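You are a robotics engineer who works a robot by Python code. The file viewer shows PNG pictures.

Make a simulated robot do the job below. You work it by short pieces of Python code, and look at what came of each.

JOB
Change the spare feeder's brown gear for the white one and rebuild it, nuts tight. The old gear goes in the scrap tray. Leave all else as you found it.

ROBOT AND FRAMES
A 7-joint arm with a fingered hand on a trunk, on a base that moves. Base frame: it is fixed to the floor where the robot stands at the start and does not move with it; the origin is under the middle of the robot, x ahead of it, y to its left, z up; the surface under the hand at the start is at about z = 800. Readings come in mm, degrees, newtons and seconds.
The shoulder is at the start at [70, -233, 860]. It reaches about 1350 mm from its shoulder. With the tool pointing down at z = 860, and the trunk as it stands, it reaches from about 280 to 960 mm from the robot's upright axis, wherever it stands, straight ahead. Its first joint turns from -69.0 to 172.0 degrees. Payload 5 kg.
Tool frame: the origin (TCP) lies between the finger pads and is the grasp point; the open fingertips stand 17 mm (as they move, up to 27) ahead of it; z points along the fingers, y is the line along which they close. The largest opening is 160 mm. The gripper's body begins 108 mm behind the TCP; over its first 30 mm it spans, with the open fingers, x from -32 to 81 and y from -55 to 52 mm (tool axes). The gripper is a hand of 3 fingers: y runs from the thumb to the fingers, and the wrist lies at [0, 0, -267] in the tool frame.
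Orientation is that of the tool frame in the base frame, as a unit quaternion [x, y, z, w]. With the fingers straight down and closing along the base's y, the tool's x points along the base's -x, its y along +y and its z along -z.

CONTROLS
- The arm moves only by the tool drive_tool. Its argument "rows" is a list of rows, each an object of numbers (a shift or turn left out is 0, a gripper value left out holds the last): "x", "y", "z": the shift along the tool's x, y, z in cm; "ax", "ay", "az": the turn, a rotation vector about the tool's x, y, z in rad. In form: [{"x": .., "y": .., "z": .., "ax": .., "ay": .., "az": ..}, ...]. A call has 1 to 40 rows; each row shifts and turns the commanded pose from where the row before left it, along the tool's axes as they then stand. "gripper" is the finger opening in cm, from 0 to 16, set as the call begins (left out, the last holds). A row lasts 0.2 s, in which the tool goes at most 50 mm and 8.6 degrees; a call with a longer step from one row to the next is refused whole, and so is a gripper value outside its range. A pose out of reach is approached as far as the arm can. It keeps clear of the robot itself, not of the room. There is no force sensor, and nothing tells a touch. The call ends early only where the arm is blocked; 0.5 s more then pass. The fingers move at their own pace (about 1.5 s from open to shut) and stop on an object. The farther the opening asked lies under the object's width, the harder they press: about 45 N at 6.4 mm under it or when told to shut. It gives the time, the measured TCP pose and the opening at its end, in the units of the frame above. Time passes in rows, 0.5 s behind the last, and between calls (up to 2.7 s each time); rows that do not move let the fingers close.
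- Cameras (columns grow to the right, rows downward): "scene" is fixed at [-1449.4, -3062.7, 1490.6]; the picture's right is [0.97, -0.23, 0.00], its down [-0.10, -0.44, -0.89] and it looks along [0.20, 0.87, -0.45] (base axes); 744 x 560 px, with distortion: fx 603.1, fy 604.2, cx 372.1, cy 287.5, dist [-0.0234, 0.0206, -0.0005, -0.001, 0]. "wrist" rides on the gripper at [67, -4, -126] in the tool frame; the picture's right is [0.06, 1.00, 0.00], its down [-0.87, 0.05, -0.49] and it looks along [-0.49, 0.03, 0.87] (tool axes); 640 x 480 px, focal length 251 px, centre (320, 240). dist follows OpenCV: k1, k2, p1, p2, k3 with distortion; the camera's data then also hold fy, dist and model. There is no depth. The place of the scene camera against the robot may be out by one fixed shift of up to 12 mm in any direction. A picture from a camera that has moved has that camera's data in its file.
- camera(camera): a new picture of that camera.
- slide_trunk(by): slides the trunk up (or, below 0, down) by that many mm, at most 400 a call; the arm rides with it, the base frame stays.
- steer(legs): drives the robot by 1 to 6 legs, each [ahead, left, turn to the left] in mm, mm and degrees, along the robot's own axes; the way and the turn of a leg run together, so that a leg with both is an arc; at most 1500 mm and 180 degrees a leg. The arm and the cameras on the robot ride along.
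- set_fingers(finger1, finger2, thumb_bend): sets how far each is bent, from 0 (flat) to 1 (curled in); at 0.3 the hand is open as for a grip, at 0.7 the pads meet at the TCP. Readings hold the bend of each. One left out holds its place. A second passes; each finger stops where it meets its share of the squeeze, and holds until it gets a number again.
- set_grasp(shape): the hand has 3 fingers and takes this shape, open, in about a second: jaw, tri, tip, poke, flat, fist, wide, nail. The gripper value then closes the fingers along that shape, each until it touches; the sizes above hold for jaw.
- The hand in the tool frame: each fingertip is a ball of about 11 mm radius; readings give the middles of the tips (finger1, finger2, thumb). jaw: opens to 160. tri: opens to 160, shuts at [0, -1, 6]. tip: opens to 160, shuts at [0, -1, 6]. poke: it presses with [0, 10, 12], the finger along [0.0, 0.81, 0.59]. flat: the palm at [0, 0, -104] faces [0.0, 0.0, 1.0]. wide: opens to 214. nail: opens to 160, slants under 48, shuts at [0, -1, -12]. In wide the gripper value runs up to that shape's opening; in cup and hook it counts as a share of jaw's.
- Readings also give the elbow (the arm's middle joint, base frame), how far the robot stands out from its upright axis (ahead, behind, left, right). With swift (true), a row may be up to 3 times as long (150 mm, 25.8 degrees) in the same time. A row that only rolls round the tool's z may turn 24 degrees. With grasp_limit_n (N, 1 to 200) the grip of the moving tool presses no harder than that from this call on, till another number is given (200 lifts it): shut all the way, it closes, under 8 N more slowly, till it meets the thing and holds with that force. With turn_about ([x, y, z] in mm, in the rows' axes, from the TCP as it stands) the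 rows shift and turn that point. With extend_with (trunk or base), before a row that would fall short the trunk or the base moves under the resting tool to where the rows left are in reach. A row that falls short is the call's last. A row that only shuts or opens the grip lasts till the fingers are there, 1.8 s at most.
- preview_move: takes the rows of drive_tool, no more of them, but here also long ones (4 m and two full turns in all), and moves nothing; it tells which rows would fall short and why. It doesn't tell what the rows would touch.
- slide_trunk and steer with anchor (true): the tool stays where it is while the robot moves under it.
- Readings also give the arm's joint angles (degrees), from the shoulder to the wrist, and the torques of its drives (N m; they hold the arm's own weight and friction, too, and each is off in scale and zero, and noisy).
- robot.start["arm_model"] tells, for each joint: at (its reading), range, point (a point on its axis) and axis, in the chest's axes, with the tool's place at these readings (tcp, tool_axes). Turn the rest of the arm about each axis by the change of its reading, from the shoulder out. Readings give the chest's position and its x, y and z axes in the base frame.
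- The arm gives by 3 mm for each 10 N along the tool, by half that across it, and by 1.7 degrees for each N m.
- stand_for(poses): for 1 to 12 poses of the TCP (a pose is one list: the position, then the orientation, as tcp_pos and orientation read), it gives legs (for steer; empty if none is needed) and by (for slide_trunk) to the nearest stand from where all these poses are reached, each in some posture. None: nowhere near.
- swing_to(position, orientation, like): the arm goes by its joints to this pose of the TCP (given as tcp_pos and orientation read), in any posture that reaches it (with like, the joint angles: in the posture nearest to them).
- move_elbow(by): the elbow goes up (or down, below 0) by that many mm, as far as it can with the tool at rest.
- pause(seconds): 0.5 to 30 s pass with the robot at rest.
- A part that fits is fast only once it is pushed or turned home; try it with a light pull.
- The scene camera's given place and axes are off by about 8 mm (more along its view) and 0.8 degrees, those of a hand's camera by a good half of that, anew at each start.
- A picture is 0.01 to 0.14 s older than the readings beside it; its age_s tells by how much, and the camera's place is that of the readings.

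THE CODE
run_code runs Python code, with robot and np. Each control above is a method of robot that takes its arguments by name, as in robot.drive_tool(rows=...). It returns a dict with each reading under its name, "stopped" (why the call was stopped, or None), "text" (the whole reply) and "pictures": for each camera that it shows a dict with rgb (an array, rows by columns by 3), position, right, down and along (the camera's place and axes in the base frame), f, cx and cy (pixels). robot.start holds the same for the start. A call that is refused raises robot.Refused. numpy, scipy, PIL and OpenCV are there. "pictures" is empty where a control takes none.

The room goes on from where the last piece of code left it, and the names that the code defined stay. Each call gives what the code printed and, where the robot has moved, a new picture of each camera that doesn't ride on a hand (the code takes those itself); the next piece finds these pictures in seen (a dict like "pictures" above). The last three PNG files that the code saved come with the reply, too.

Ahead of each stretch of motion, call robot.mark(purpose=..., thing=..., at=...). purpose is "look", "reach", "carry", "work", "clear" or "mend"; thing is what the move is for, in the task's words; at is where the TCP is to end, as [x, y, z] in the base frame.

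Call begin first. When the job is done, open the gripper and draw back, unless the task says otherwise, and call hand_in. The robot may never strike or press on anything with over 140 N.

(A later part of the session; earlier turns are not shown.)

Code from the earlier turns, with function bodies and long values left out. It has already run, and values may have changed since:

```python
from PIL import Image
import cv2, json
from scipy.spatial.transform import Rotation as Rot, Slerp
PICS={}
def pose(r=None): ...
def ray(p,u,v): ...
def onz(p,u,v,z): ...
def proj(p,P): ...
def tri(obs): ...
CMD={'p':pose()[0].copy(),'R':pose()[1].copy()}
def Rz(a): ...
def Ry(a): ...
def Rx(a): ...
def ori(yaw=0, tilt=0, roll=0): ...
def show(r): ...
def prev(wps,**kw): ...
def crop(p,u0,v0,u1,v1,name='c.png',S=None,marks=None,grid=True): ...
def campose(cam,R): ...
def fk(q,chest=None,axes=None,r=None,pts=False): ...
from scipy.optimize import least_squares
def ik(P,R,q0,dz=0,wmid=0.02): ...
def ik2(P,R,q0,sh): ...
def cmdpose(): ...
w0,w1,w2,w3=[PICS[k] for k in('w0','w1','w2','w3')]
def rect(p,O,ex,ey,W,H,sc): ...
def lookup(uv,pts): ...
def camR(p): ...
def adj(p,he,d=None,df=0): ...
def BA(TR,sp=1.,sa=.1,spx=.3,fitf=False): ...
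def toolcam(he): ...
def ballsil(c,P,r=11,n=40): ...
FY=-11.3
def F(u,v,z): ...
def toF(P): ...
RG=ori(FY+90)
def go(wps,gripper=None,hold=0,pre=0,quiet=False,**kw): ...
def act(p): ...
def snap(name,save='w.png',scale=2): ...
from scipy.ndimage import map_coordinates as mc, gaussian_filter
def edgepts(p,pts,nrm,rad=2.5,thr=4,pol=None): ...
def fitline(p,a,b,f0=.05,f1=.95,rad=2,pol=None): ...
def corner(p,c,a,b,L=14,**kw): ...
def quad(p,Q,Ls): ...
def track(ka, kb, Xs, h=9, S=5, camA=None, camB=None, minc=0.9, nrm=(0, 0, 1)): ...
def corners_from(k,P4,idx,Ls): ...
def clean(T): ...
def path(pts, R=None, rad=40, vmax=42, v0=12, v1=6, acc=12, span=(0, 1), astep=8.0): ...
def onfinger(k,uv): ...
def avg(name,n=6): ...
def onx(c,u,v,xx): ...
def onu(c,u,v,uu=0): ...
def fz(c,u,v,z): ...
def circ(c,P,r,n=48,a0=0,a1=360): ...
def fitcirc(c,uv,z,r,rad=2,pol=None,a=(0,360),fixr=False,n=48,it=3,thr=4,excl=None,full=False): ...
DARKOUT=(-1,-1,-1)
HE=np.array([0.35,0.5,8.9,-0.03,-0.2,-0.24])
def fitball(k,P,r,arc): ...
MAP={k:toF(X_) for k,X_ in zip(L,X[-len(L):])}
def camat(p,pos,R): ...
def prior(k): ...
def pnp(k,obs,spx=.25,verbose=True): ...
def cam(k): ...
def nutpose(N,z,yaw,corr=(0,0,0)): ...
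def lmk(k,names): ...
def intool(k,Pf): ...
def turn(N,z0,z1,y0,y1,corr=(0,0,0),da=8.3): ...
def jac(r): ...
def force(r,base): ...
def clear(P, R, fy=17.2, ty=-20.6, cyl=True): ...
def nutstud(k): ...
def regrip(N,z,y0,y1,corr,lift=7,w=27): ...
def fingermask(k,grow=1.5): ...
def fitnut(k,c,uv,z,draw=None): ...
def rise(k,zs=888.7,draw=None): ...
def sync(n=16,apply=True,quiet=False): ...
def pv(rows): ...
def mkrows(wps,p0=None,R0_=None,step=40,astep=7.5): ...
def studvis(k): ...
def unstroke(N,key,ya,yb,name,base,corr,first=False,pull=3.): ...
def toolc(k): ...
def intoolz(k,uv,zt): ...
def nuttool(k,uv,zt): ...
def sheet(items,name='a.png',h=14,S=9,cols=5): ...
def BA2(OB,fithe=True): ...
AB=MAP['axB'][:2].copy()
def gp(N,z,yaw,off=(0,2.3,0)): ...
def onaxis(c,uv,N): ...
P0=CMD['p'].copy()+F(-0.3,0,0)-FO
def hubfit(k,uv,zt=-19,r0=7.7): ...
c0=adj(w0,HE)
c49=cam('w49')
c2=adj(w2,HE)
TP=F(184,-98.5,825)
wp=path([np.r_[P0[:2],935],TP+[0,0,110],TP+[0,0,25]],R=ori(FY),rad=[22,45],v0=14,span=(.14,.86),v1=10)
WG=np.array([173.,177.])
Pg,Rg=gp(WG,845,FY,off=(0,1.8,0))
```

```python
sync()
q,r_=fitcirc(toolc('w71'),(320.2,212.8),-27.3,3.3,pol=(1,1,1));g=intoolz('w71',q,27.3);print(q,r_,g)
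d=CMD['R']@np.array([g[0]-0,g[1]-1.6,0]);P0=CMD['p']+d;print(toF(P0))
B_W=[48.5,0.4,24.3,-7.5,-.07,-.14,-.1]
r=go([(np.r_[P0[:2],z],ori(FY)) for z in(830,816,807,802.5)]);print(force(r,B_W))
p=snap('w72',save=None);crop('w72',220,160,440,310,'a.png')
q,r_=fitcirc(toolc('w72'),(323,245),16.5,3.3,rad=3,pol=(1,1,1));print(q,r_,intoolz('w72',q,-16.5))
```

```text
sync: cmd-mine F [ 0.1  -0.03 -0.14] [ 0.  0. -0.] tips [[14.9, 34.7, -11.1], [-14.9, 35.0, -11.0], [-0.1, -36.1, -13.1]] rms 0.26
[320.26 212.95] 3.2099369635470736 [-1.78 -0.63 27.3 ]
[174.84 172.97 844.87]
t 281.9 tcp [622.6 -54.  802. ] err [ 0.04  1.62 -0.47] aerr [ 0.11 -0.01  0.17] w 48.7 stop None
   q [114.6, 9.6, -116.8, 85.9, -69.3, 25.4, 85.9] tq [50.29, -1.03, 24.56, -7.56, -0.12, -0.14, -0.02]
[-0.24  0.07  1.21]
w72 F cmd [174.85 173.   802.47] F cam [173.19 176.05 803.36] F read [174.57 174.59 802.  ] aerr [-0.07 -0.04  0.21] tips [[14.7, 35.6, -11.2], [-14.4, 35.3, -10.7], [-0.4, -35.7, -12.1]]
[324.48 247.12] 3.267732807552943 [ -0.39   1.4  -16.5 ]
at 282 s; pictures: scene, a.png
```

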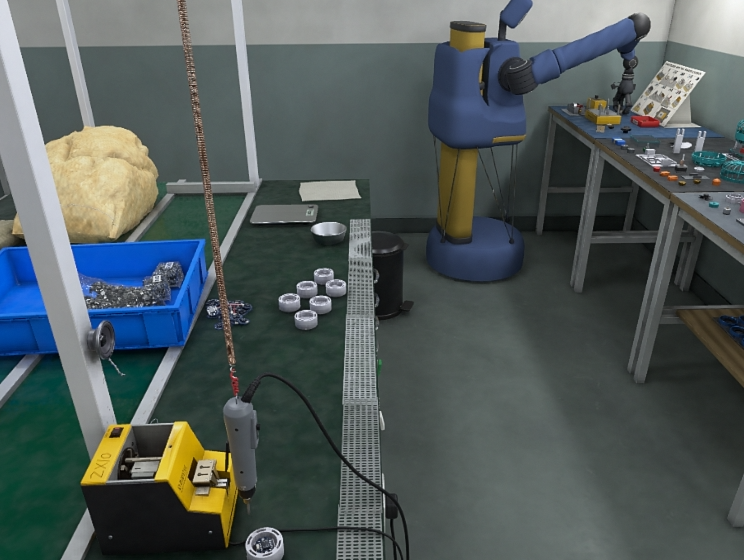

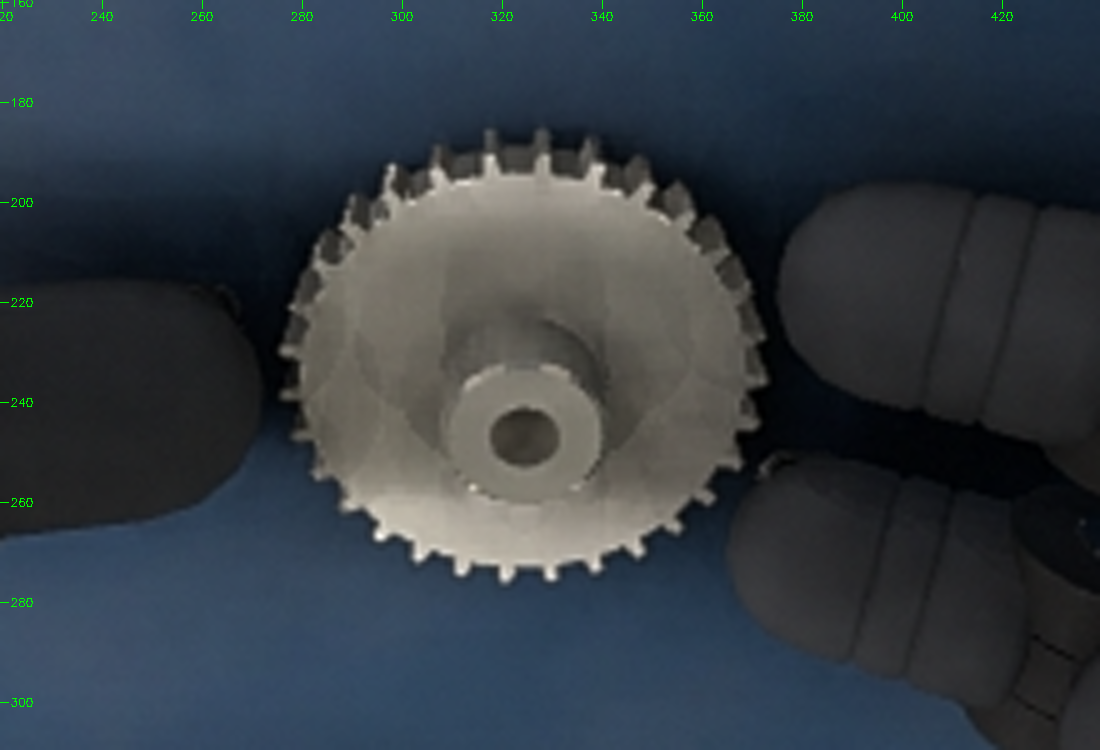

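```python
r=go([(np.r_[P0[:2],798.6],None)]);print(force(r,B_W))
p=snap('w73',save=None)
r=go([],gripper=0,grasp_limit_n=5);print(force(r,B_W))
p=snap('w74',save=None);crop('w74',220,160,440,310,'a.png')
robot.mark(purpose='carry',thing="the white gear onto its axle",at=F(*AB,848).tolist())
r=go([(np.r_[P0[:2],z],None) for z in(805,813,821,829)])
p=snap('w75',save=None);avg('w75',3);crop('w75',220,160,440,310,'b.png')
for k in('w73','w74','w75'): print(k,fitcirc(toolc(k),(324.4,248),17.5,3.3,rad=3,pol=(1,1,1)))
```

```text
t 282.4 tcp [622.6 -54.7 799.7] err [0.04 0.92 1.13] aerr [ 0.11 -0.01  0.17] w 48.2 stop None
   q [114.8, 9.5, -117.5, 86.1, -68.5, 25.6, 86.3] tq [48.84, -0.52, 24.09, -7.06, -0.06, -0.01, -0.11]
[-0.57  0.13 -0.2 ]
w73 F cmd [174.85 173.   798.57] F cam [174.18 175.67 799.74] F read [174.71 173.91 799.7 ] aerr [ 0.08 -0.13  0.2 ] tips [[15.2, 34.2, -11.9], [-14.8, 34.0, -11.6], [-0.4, -35.7, -12.1]]
t 283.5 tcp [622.7 -54.8 799.2] err [0.14 0.82 0.63] aerr [0.01 0.11 0.17] w 37.0 stop None
   q [114.8, 9.5, -117.5, 86.1, -68.5, 25.6, 86.3] tq [49.29, 0.44, 24.17, -6.84, -0.06, -0.05, -0.16]
[-0.35 -0.01  0.4 ]
w74 F cmd [174.85 173.   798.57] F cam [174.28 175.7  799.24] F read [174.83 173.83 799.2 ] aerr [ 0.07 -0.13  0.23] tips [[14.7, 28.6, -11.6], [-15.1, 29.2, -11.9], [-0.2, -31.5, -13.6]]
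t 284.7 tcp [620.8 -58.5 829.2] err [-1.76 -2.88  0.23] aerr [ 0.11 -0.01  0.17] w 36.3 stop None
   q [116.5, 9.9, -116.6, 86.0, -70.2, 27.1, 85.6] tq [49.32, -0.13, 24.03, -8.77, -0.21, 0.24, -0.21]
w75 F cmd [174.85 173.   828.97] F cam [173.33 172.29 830.1 ] F read [173.69 169.83 829.2 ] aerr [ 0.02 -0.09  0.19] tips [[14.7, 28.6, -11.6], [-14.9, 28.3, -12.5], [-0.5, -29.8, -13.2]]
[71, 77, 73, 71]
w73 (array([325.41, 250.28]), np.float64(3.3374995104123903))
w74 (array([323.64, 250.02]), np.float64(3.368302015591658))
w75 (array([320.58, 246.95]), np.float64(3.2822185987471872))
at 285 s; pictures: scene, a.png, b.png
```

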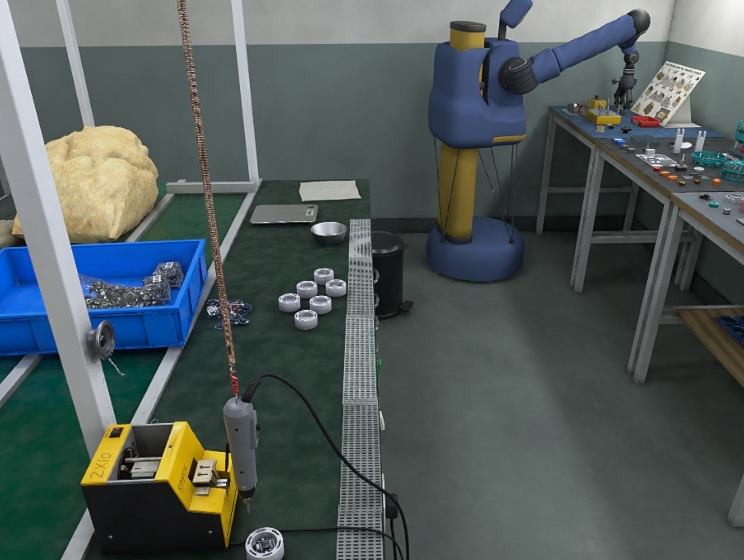

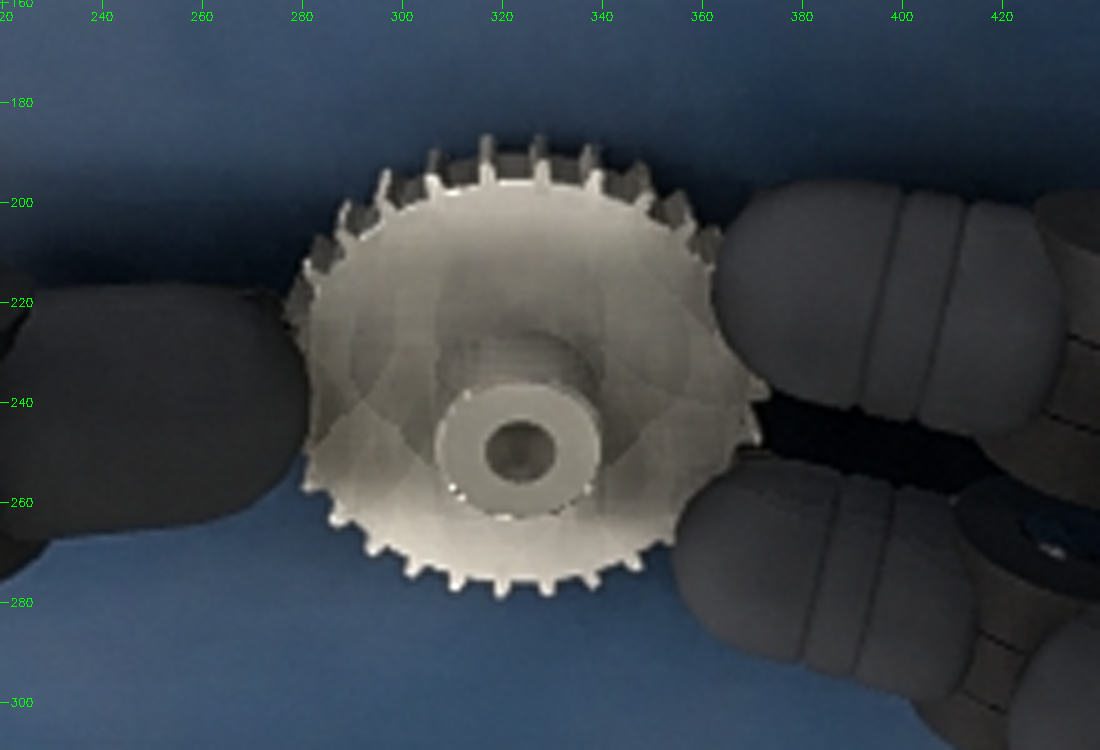

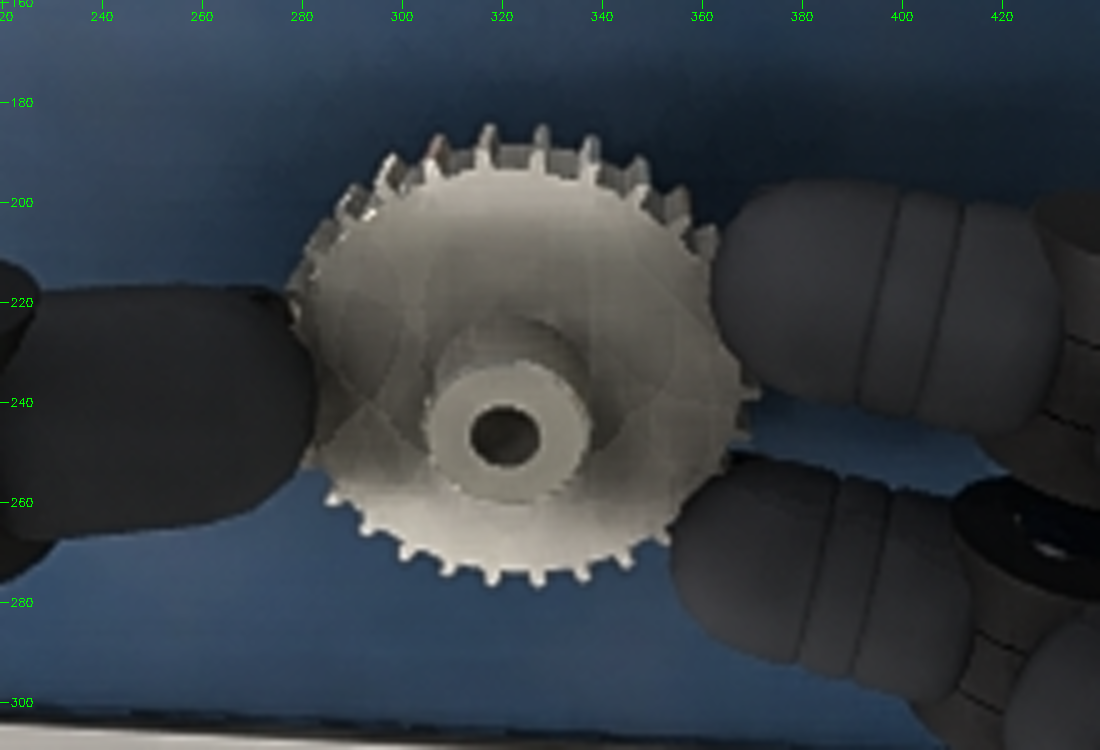

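```python
def gearfit(k,x0,h=9.5,rr=21.4,rt=23.7,fit_h=False,fixtilt=False,draw=None,bore=None,sign=1):
    # pose of the wheel's top face in the tool frame from its toothed outline, plus the bore at the hub's top
    c=toolc(k);g=cv2.cvtColor(PICS[k]['rgb'],cv2.COLOR_RGB2GRAY).astype(float);ex=fingermask(k,grow=1.0)
    if bore is None: bore=(322,248)
    bq,_=fitcirc(c,bore,17,3.3,rad=3,pol=(sign,)*3)
    def frame(x):
        R=Rot.from_euler('xy',x[3:5],degrees=True).as_matrix();return np.array([x[0],-x[1],-x[2]]),R
    def pts(x,r_,ang):
        o,R=frame(x);return o+np.c_[r_*np.cos(ang),r_*np.sin(ang),0*ang]@R.T
    # phase
    x=np.array(x0,float);a=np.linspace(0,2*np.pi,720,endpoint=False)
    for it in range(4):
        uv=proj(c,pts(x,22.5,a));ok=np.array([not ex(*q) for q in uv])&(uv[:,1]>uv[:,1].mean()+8)
        v=mc(g,uv.T[::-1],order=1);v=v-gaussian_filter(v,12,mode='wrap');ph=np.angle((v*ok*np.exp(1j*30*a)).sum())/30
        ta=ph+np.arange(30)*2*np.pi/30;ga=np.concatenate([ta+np.radians(d) for d in(5,6,7)])
        q=proj(c,pts(x,rr,ga));n=proj(c,pts(x,rr+.5,ga))-q;n/=np.linalg.norm(n,axis=1)[:,None]
        E,ok=edgepts(c,q,n,2.5 if it<2 else 1.25,thr=12,pol=(-.6,-.6,-.6));ok&=np.array([not ex(*e) for e in E]);E=E[ok]
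        D=np.array([ray(c,*e)[1] for e in E])
        def f(y):
            o,R=frame(y);nn=R[:,2];t=((o-c['position'])@nn)/(D@nn);W=c['position']+t[:,None]*D-o
            hh=y[5] if fit_h else h
            return np.r_[(np.linalg.norm(W,axis=1)-rr)/.1,(proj(c,o+hh*nn)[0]-bq)/.05,y[3:5]/(.01 if fixtilt else 20),(y[5]-h)/5]
        s_=least_squares(f,np.r_[x[:5],h],loss='soft_l1');x=s_.x
    o,R=frame(x);fl=np.array([1,-1,-1]);ax=R[:,2]*fl
    if draw: crop(c,250,165,400,300,draw,marks=np.vstack([E,bq]))
    print(k,'wheel top',x[:3],'tilt',x[3:5],'h',x[5].round(2),'n',len(E),'bottom',(o*fl-8.5*ax))
    return o*fl,ax
gearfit('w71',[0,0,37,0,0],fit_h=True,fixtilt=True,bore=(320.2,212.8))
gearfit('w72',[0,1.4,-7,0,0],fit_h=True,fixtilt=True,bore=(324.5,247));gearfit('w73',[0,1.4,-9,0,0],fit_h=True,fixtilt=True,bore=(325.4,250.3))
gearfit('w74',[0,1,-9,0,0],bore=(323.6,250));gearfit('w75',[0,0.5,-7.5,0,0],bore=(320.6,247),draw='a.png')
```

```text
w71 wheel top [ 2.14 -0.96 27.55] tilt [ 0. -0.] h 9.39 n 90 bottom [ 2.14 -0.96 36.05]
w72 wheel top [  3.28   1.   -13.21] tilt [0. 0.] h 9.41 n 90 bottom [ 3.28  1.   -4.71]
w73 wheel top [  3.26   1.38 -15.78] tilt [-0. -0.] h 9.45 n 90 bottom [ 3.26  1.38 -7.28]
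w74 wheel top [  3.72   0.59 -16.38] tilt [0.15 0.04] h 9.5 n 64 bottom [ 3.72  0.57 -7.88]
w75 wheel top [  3.85  -0.1  -14.38] tilt [-4.63  0.73] h 9.5 n 62 bottom [ 3.74  0.58 -5.91]
at 285 s; pictures: a.png
```

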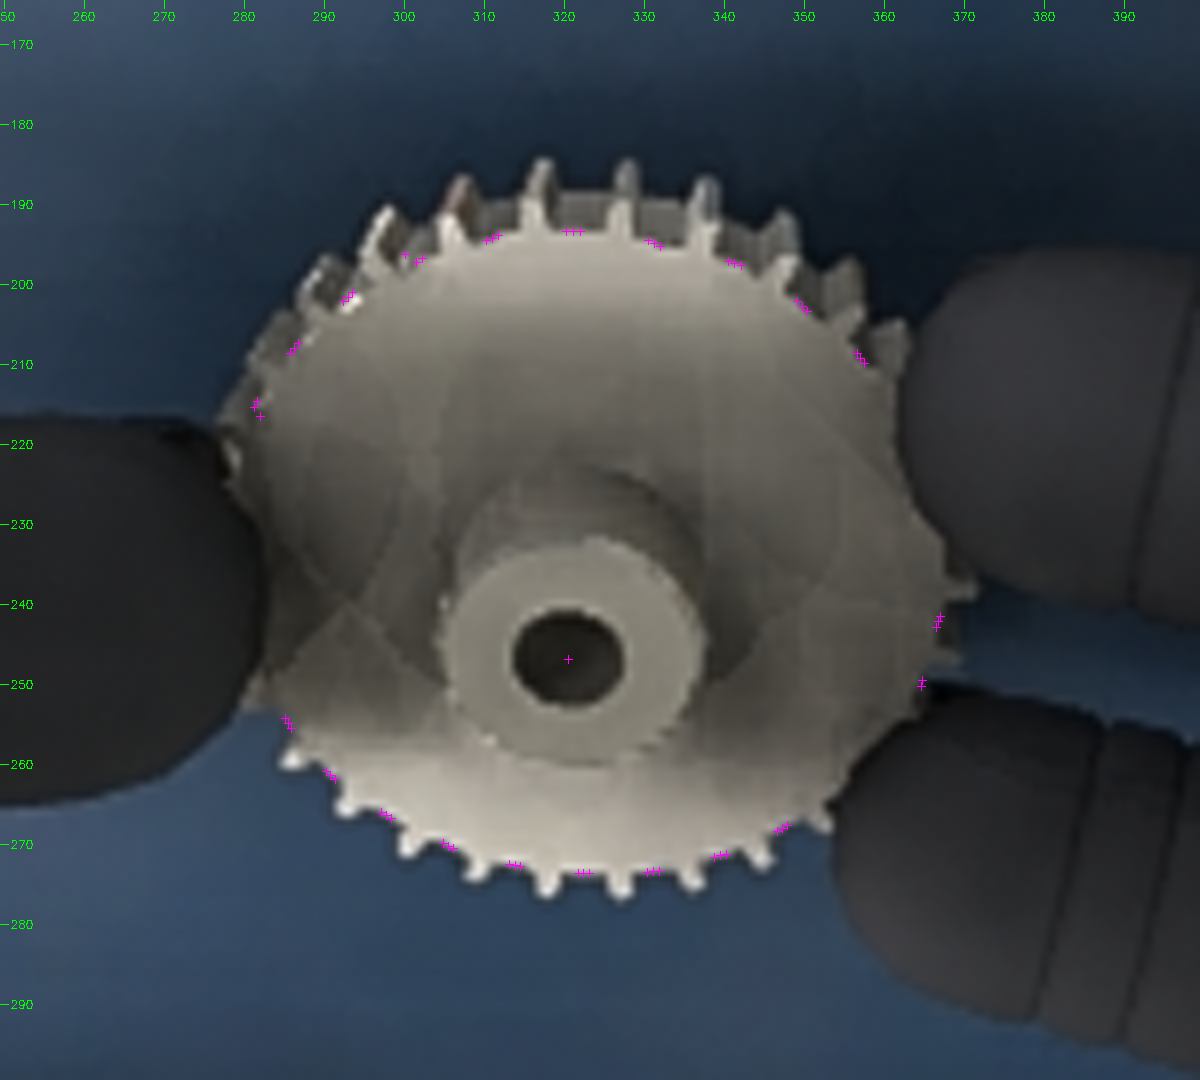

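```python
p=snap('w76',save='w.png'); avg('w76',4)
crop('w76',230,140,420,320,'a.png',S=6)
for k in ['w64','w65','w66','w67','w68']:
    print(k,toF(PICS[k]['cp']), 'tp' in PICS[k] and toF(PICS[k]['tp']), PICS[k]['w'])
Image.fromarray(np.vstack([np.hstack([PICS['w64']['rgb'],PICS['w65']['rgb']]),np.hstack([PICS['w66']['rgb'],PICS['w68']['rgb']])])).save('b.png')
```

```text
w76 F cmd [174.85 173.   828.97] F cam [173.33 172.29 830.1 ] F read [173.69 169.83 829.2 ] aerr [ 0.02 -0.09  0.19] tips [[14.7, 28.6, -11.6], [-14.9, 28.3, -12.5], [-0.5, -29.8, -13.2]]
[70, 73, 74, 70, 73]
w64 [  2.64  15.61 844.99] False 48.6
w65 [  2.64  15.61 842.29] False 37.2
w66 [  2.64  15.61 859.99] False 36.3
w67 [  2.64  15.61 859.99] False 36.3
w68 [  2.64  15.61 859.99] False 36.3
at 285 s; pictures: w.png, a.png, b.png
```

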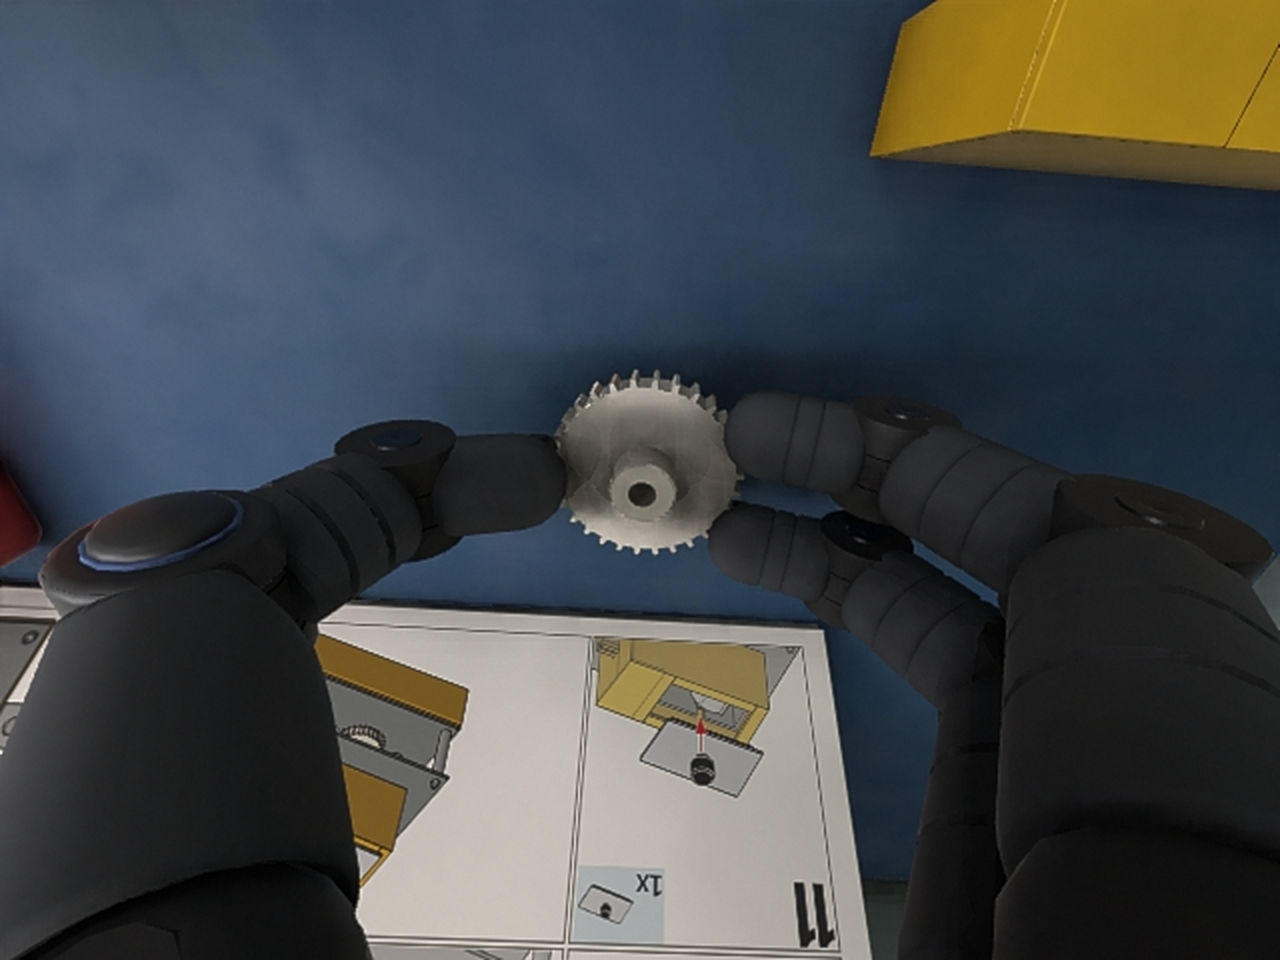

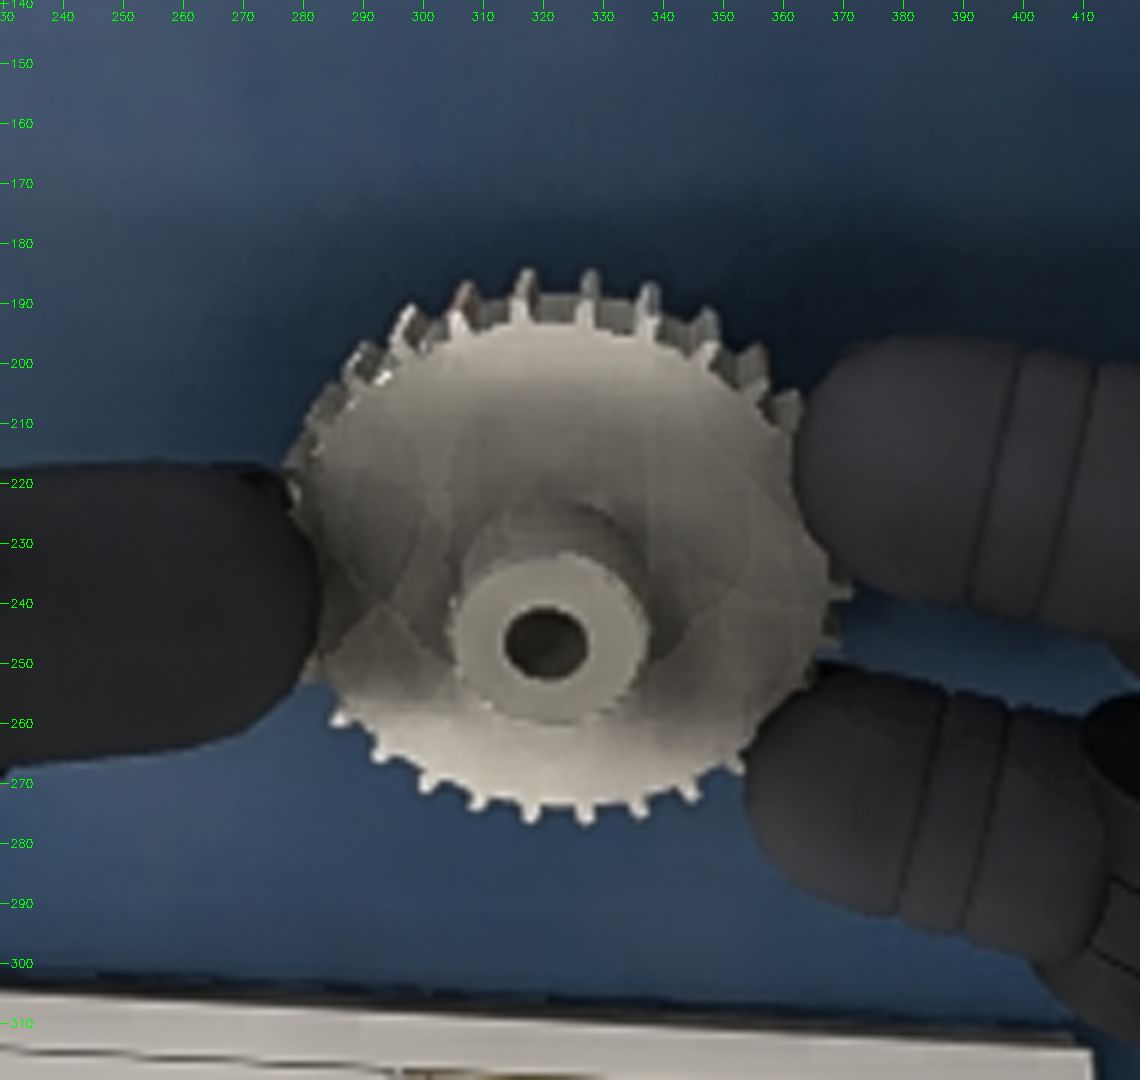

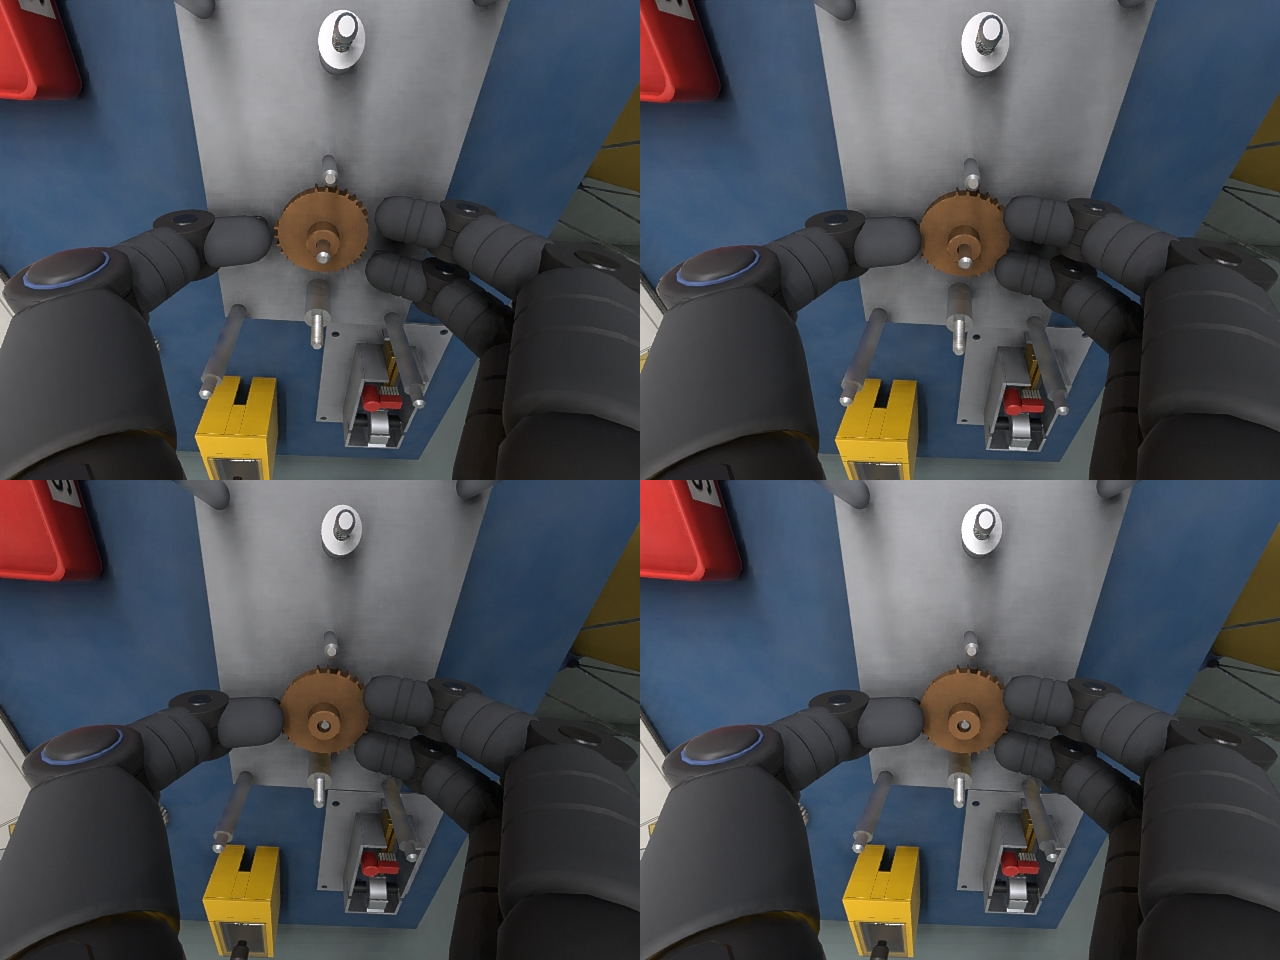

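```python
for k in ['w70','w71','w72','w73','w74','w75','w76']:
    print(k,toF(PICS[k]['cp']),toF(act(PICS[k])[0]),PICS[k]['w'])
for rr in (21.4,22.0,22.5,22.8):
    print('rr',rr)
    for k,x0,b in (('w72',(-0.4,0,-7,0,0),(323.6,246)),('w73',(-0.4,0,-9.5,0,0),(323.6,249)),('w74',(-0.4,0,-9.5,0,0),(323.6,250)),('w75',(0,0,-8,-4,0),(320.6,247)),('w76',(0,0,-8,-4,0),(320.6,247))):
        try: gearfit(k,x0,rr=rr,bore=b)
        except Exception as e: print(k,e)
```

```text
w70 [183.96 -98.47 825.51] [183.9  -95.89 825.86] 47.7
w71 [172.96 175.23 845.01] [173.86 177.74 847.95] 48.7
w72 [174.85 173.   802.47] [173.19 176.05 803.36] 48.7
w73 [174.85 173.   798.57] [174.18 175.67 799.74] 48.2
w74 [174.85 173.   798.57] [174.28 175.7  799.24] 37.0
w75 [174.85 173.   828.97] [173.33 172.29 830.1 ] 36.3
w76 [174.85 173.   828.97] [173.33 172.29 830.1 ] 36.3
rr 21.4
w72 wheel top [  3.25   1.02 -13.13] tilt [0.18 0.17] h 9.5 n 90 bottom [ 3.22  0.99 -4.63]
w73 wheel top [  3.25   1.38 -15.74] tilt [-0.03  0.07] h 9.5 n 90 bottom [ 3.24  1.38 -7.24]
w74 wheel top [  3.72   0.59 -16.38] tilt [0.15 0.04] h 9.5 n 64 bottom [ 3.72  0.57 -7.88]
w75 wheel top [  3.85  -0.1  -14.38] tilt [-4.63  0.73] h 9.5 n 62 bottom [ 3.74  0.58 -5.91]
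w76 wheel top [  3.85  -0.1  -14.38] tilt [-4.62  0.73] h 9.5 n 62 bottom [ 3.74  0.58 -5.91]
rr 22.0
w72 wheel top [  1.71   1.16 -10.4 ] tilt [ 0.21 -0.24] h 9.5 n 90 bottom [ 1.75  1.13 -1.9 ]
w73 wheel top [  1.71   1.53 -13.09] tilt [-0.02 -0.34] h 9.5 n 90 bottom [ 1.76  1.53 -4.59]
w74 wheel top [  2.29   0.72 -13.89] tilt [ 0.14 -0.47] h 9.5 n 65 bottom [ 2.36  0.7  -5.39]
w75 wheel top [  2.37  -0.01 -11.76] tilt [-4.64  0.26] h 9.5 n 62 bottom [ 2.33  0.67 -3.29]
w76 wheel top [  2.35  -0.01 -11.74] tilt [-4.6   0.27] h 9.5 n 62 bottom [ 2.31  0.68 -3.27]
rr 22.5
w72 wheel top [ 0.38  1.29 -7.99] tilt [ 0.22 -0.33] h 9.5 n 90 bottom [0.43 1.25 0.51]
w73 wheel top [  2.87   1.02 -13.12] tilt [-1.74  1.57] h 9.5 n 81 bottom [ 2.64  1.28 -4.63]
w74 wheel top [  1.13   0.85 -11.87] tilt [ 0.05 -0.9 ] h 9.5 n 64 bottom [ 1.26  0.84 -3.38]
w75 wheel top [ 1.12  0.08 -9.56] tilt [-4.58 -0.09] h 9.5 n 62 bottom [ 1.13  0.76 -1.09]
w76 wheel top [ 1.12  0.08 -9.55] tilt [-4.58 -0.08] h 9.5 n 62 bottom [ 1.13  0.76 -1.08]
rr 22.8
w72 wheel top [ 1.72  1.19 -7.8 ] tilt [-0.04  3.93] h 9.5 n 90 bottom [1.14 1.19 0.68]
w73 wheel top [  2.19   1.31 -11.78] tilt [-0.66  1.75] h 9.5 n 84 bottom [ 1.93  1.41 -3.29]
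w74 wheel top [  0.44   0.94 -10.69] tilt [-0.08 -1.16] h 9.5 n 63 bottom [ 0.62  0.95 -2.19]
w75 wheel top [ 0.38  0.14 -8.22] tilt [-4.53 -0.23] h 9.5 n 61 bottom [0.41 0.81 0.25]
w76 wheel top [ 0.38  0.15 -8.24] tilt [-4.54 -0.24] h 9.5 n 62 bottom [0.42 0.82 0.23]
at 285 s; pictures: none, as the robot has not moved
```

```python
gt,gax=gearfit('w76',(0,0,-8,-4,0),rr=23.0,bore=(320.6,247))
def upright(Rn,ax):
    a=Rn@ax; v=np.cross(a,[0,0,1.]); s=np.linalg.norm(v)
    return Rot.from_rotvec(v/s*np.arcsin(s)).as_matrix()@Rn if s>1e-6 else Rn
gax=np.array([0.005,-0.079,-0.997]);gax/=np.linalg.norm(gax)
GB=np.array([0.,0.87,1.05])
RW=upright(RG,gax)
tgt=F(0.49+0.5,15.54-0.5,886-1.3)-RW@GB
print(toF(tgt))
robot.mark(purpose='carry',thing='the white gear onto its axle',at=[float(x) for x in (tgt-[0,0,38])])
u,v,_=toF(tgt)
wps=path([F(174.85,173,938),F(u,v,938),tgt],RW,rad=[55,30],vmax=28,v0=8,v1=5,acc=7,span=(0.12,0.8))
prev(wps)
for w in wps: print(toF(w[0]).round(0),end=' ')
```

```text
w76 wheel top [-0.21  0.23 -7.16] tilt [-4.38 -0.09] h 9.5 n 62 bottom [-0.2   0.88  1.31]
[  1.77  15.05 885.82]
19 every row is in reach
fingertips at the last pose, as now bent (base frame): [[391.0, -186.0, 896.0], [396.0, -156.0, 896.0], [450.0, -182.0, 901.0]]
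[175. 173. 837.] [175. 173. 852.] [175. 173. 874.] [174. 172. 895.] [169. 168. 916.] [158. 158. 931.] [143. 144. 937.] [127. 129. 938.] [111. 114. 938.] [ 94. 100. 938.] [ 78.  85. 938.] [ 62.  70. 938.] [ 46.  56. 938.] [ 30.  41. 938.] [ 14.  26. 936.] [  3.  16. 921.] [  2.  15. 903.] [  2.  15. 891.] [  2.  15. 886.]
at 285 s; pictures: scene
```

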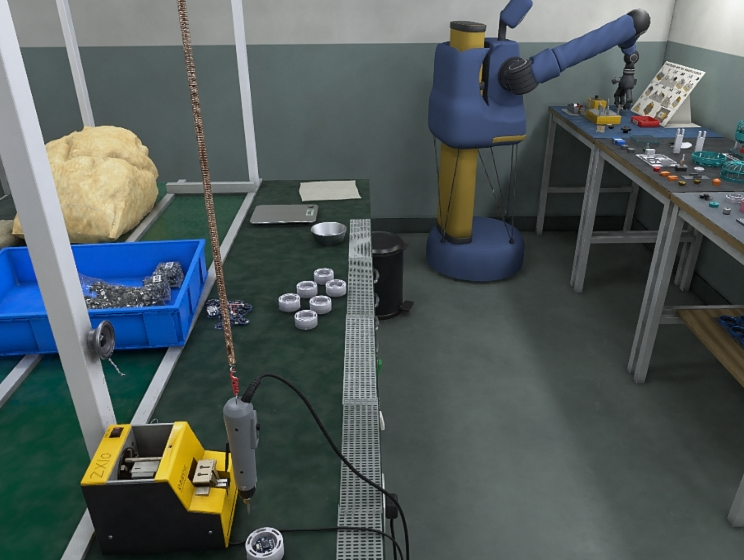

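```python
r=go(wps,hold=1)
p=snap('w77'); avg('w77',4)
crop('w77',230,140,420,320,'a.png',S=6)
```

```text
t 288.9 tcp [ 421.5 -177.3  886.1] err [-0.36 -0.69  0.28] aerr [-0.03  0.44  0.01] w 35.3 stop None
   q [134.7, 24.5, -122.0, 123.1, -60.6, 23.6, 15.0] tq [34.92, -5.02, 21.47, -8.34, -0.2, -0.27, -0.23]
w77 F cmd [  1.75  15.03 885.82] F cam [ -0.18  15.85 886.26] F read [  1.53  14.28 886.1 ] aerr [0.06 0.36 0.05] tips [[14.7, 28.6, -11.6], [-14.9, 28.3, -12.5], [-0.5, -29.8, -13.2]]
[83, 83, 79, 78, 80]
at 289 s; pictures: scene, w.png, a.png
```

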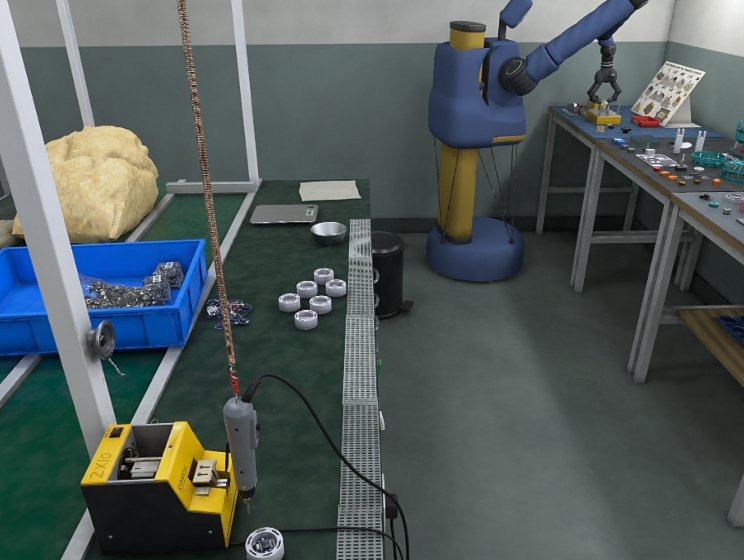

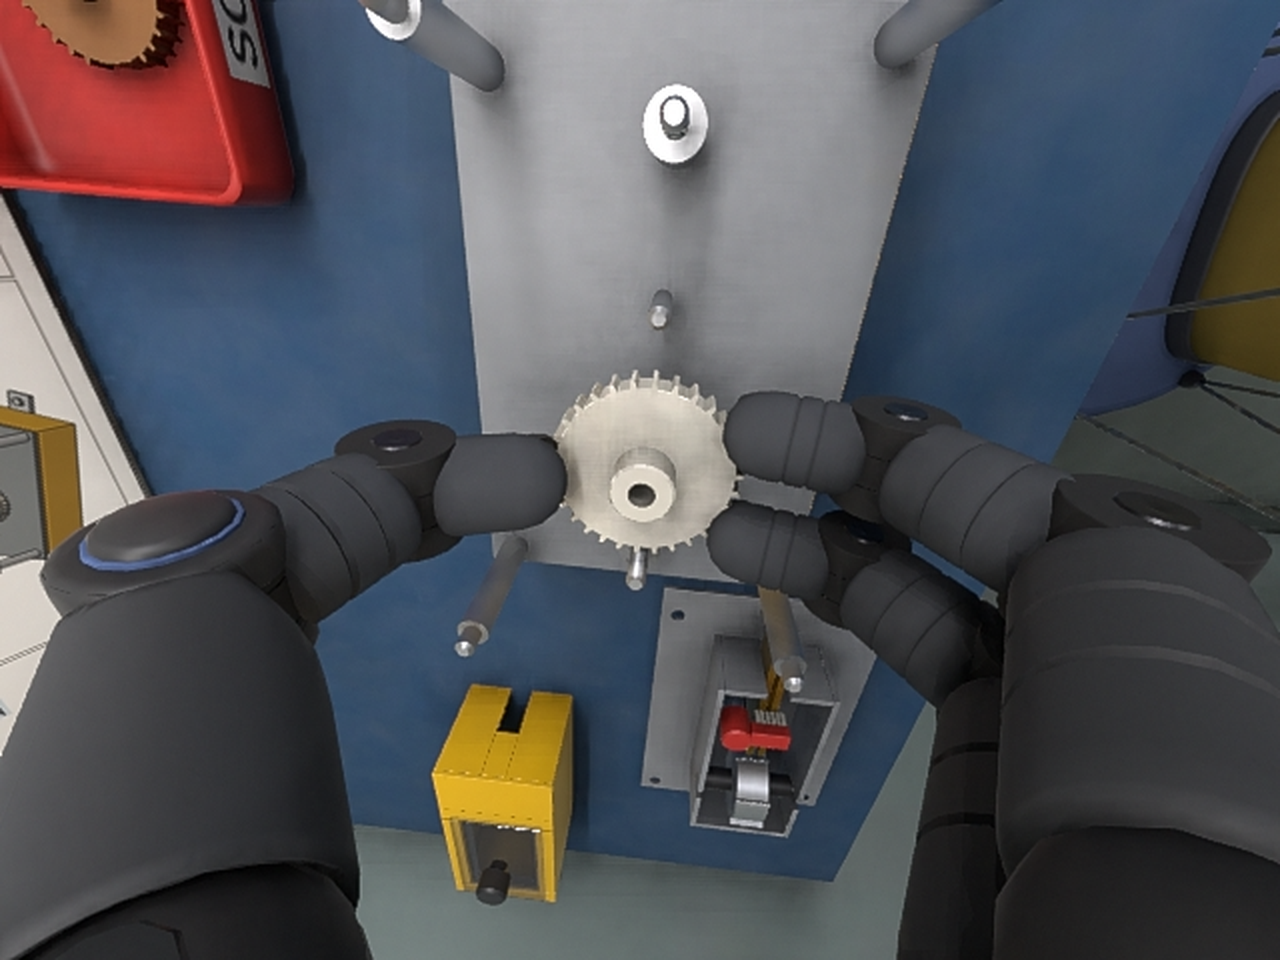

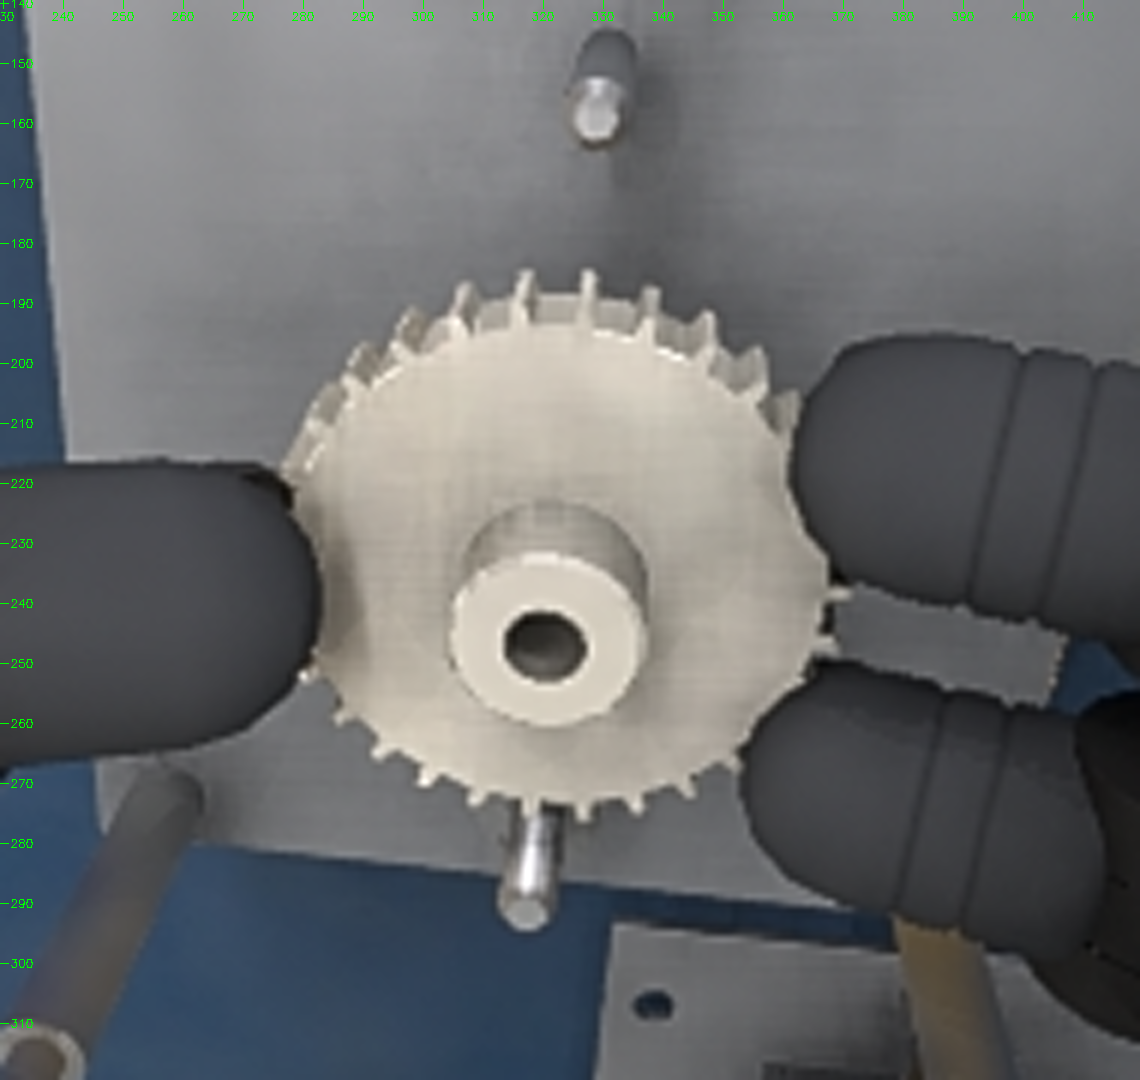

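```python
def lm2(k,names,seed=None,show_=True):
    c=cam(k);out={}
    for n in names:
        P=F(*MAP[n]);uv=proj(c,P)[0] if not(seed and n in seed) else np.array(seed[n],float)
        try: q,r_=fitcirc(c,uv,P[2],2.1,rad=2.,pol=DARKOUT)
        except Exception as e: print(n,'nofit');continue
        out[n]=q;print('  ',n,proj(c,P)[0],q,round(r_,2))
    if show_: sheet([(k,n,q) for n,q in out.items()],'b.png')
    return out
L=lm2('w77',['studR','axK','studL','pinFL','pinNL'],seed=dict(studR=(337,56),axK=(328.7,159),studL=(317.3,292),pinFL=(231.5,324),pinNL=(397,342)))
pnp('w77',[(MAP[n],q) for n,q in L.items()])
gt,gax=gearfit('w77',(0,0,-8,-4,0),rr=23.0,bore=(320.3,247),draw='a.png')
print(intool('w77',MAP['axB']), PICS['w77']['tR']@gax@Rz(FY))
```

```text
studR [335.4   56.99] [336.56  55.76] 2.03
   axK [328.08 159.65] [328.87 159.23] 1.74
   studL [316.62 291.97] [317.22 292.05] 2.01
   pinFL [230.96 325.44] [231.84 324.02] 3.01
   pinNL [395.73 343.59] [396.44 341.95] 2.97
w77 pnp F [  1.05  15.46 886.68] true-cmd [-0.7   0.44  0.86] ang [-0.01  0.41  0.03] d [0.44 0.32 0.5  0.06 0.01 0.  ] res px 1.11
w77 wheel top [-0.4   0.12 -6.59] tilt [-4.92 -0.87] h 9.5 n 65 bottom [-0.27  0.85  1.88]
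[-0.13  1.32 10.57] [0.01 0.02 1.  ]
at 289 s; pictures: b.png, a.png
```

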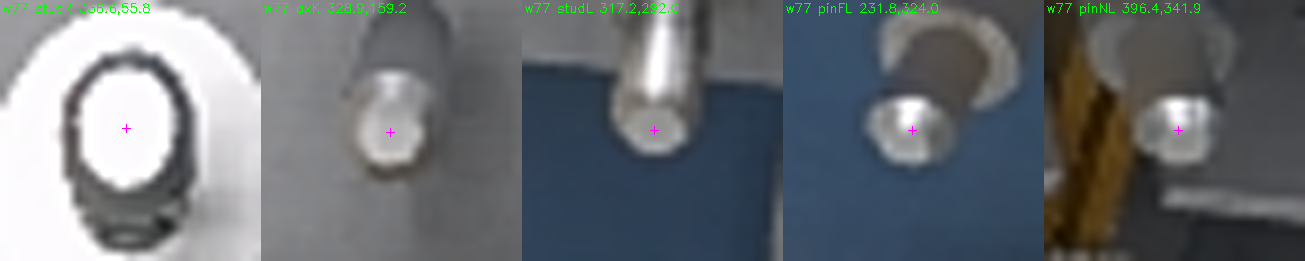

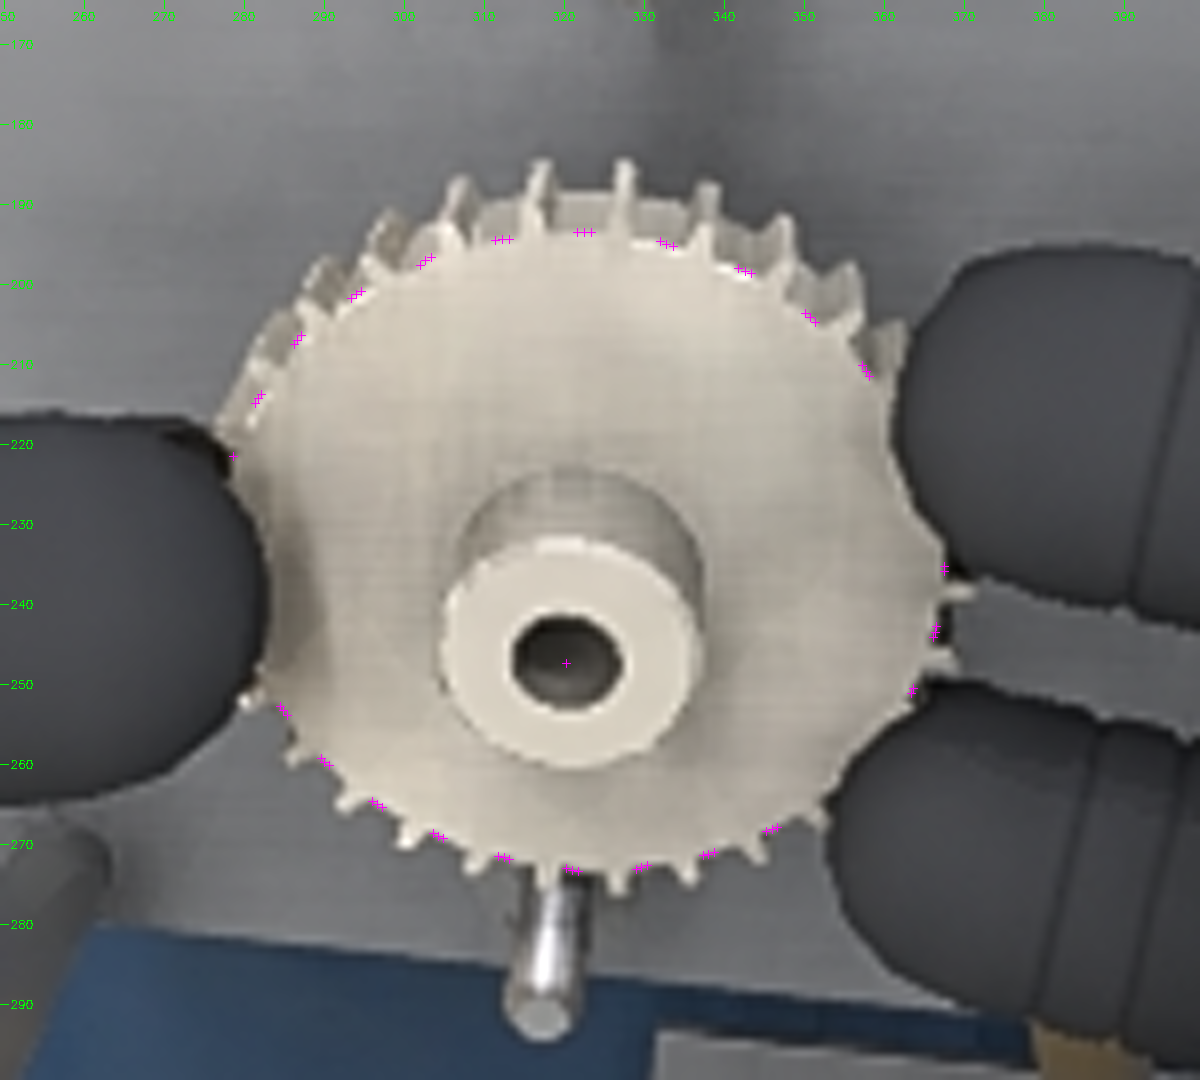

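```python
u,v,z=toF(CMD['p'])
u+=0.15;v-=0.1
robot.mark(purpose='carry',thing='the white gear onto its axle',at=[float(x) for x in F(u,v,848.5)])
r=go([(F(u,v,879),RW,4),(F(u,v,871),RW,2.7),(F(u,v,858),RW,4.5)])
p=snap('w78'); 
crop('w78',230,140,420,320,'a.png',S=6)
```

```text
t 290.7 tcp [ 420.6 -176.3  858.2] err [-1.43  0.48  0.15] aerr [ 0.08 -0.06  0.02] w 35.7 stop None
   q [132.5, 24.2, -122.5, 123.9, -60.1, 20.4, 15.7] tq [37.57, -4.88, 21.1, -7.78, -0.02, -0.11, -0.11]
w78 F cmd [  1.95  14.89 858.05] F cam [  0.64  15.53 858.92] F read [  0.45  15.08 858.2 ] aerr [ 0.01 -0.02  0.15] tips [[14.7, 28.6, -11.6], [-14.9, 28.3, -12.5], [-0.5, -29.8, -13.2]]
at 291 s; pictures: scene, w.png, a.png
```

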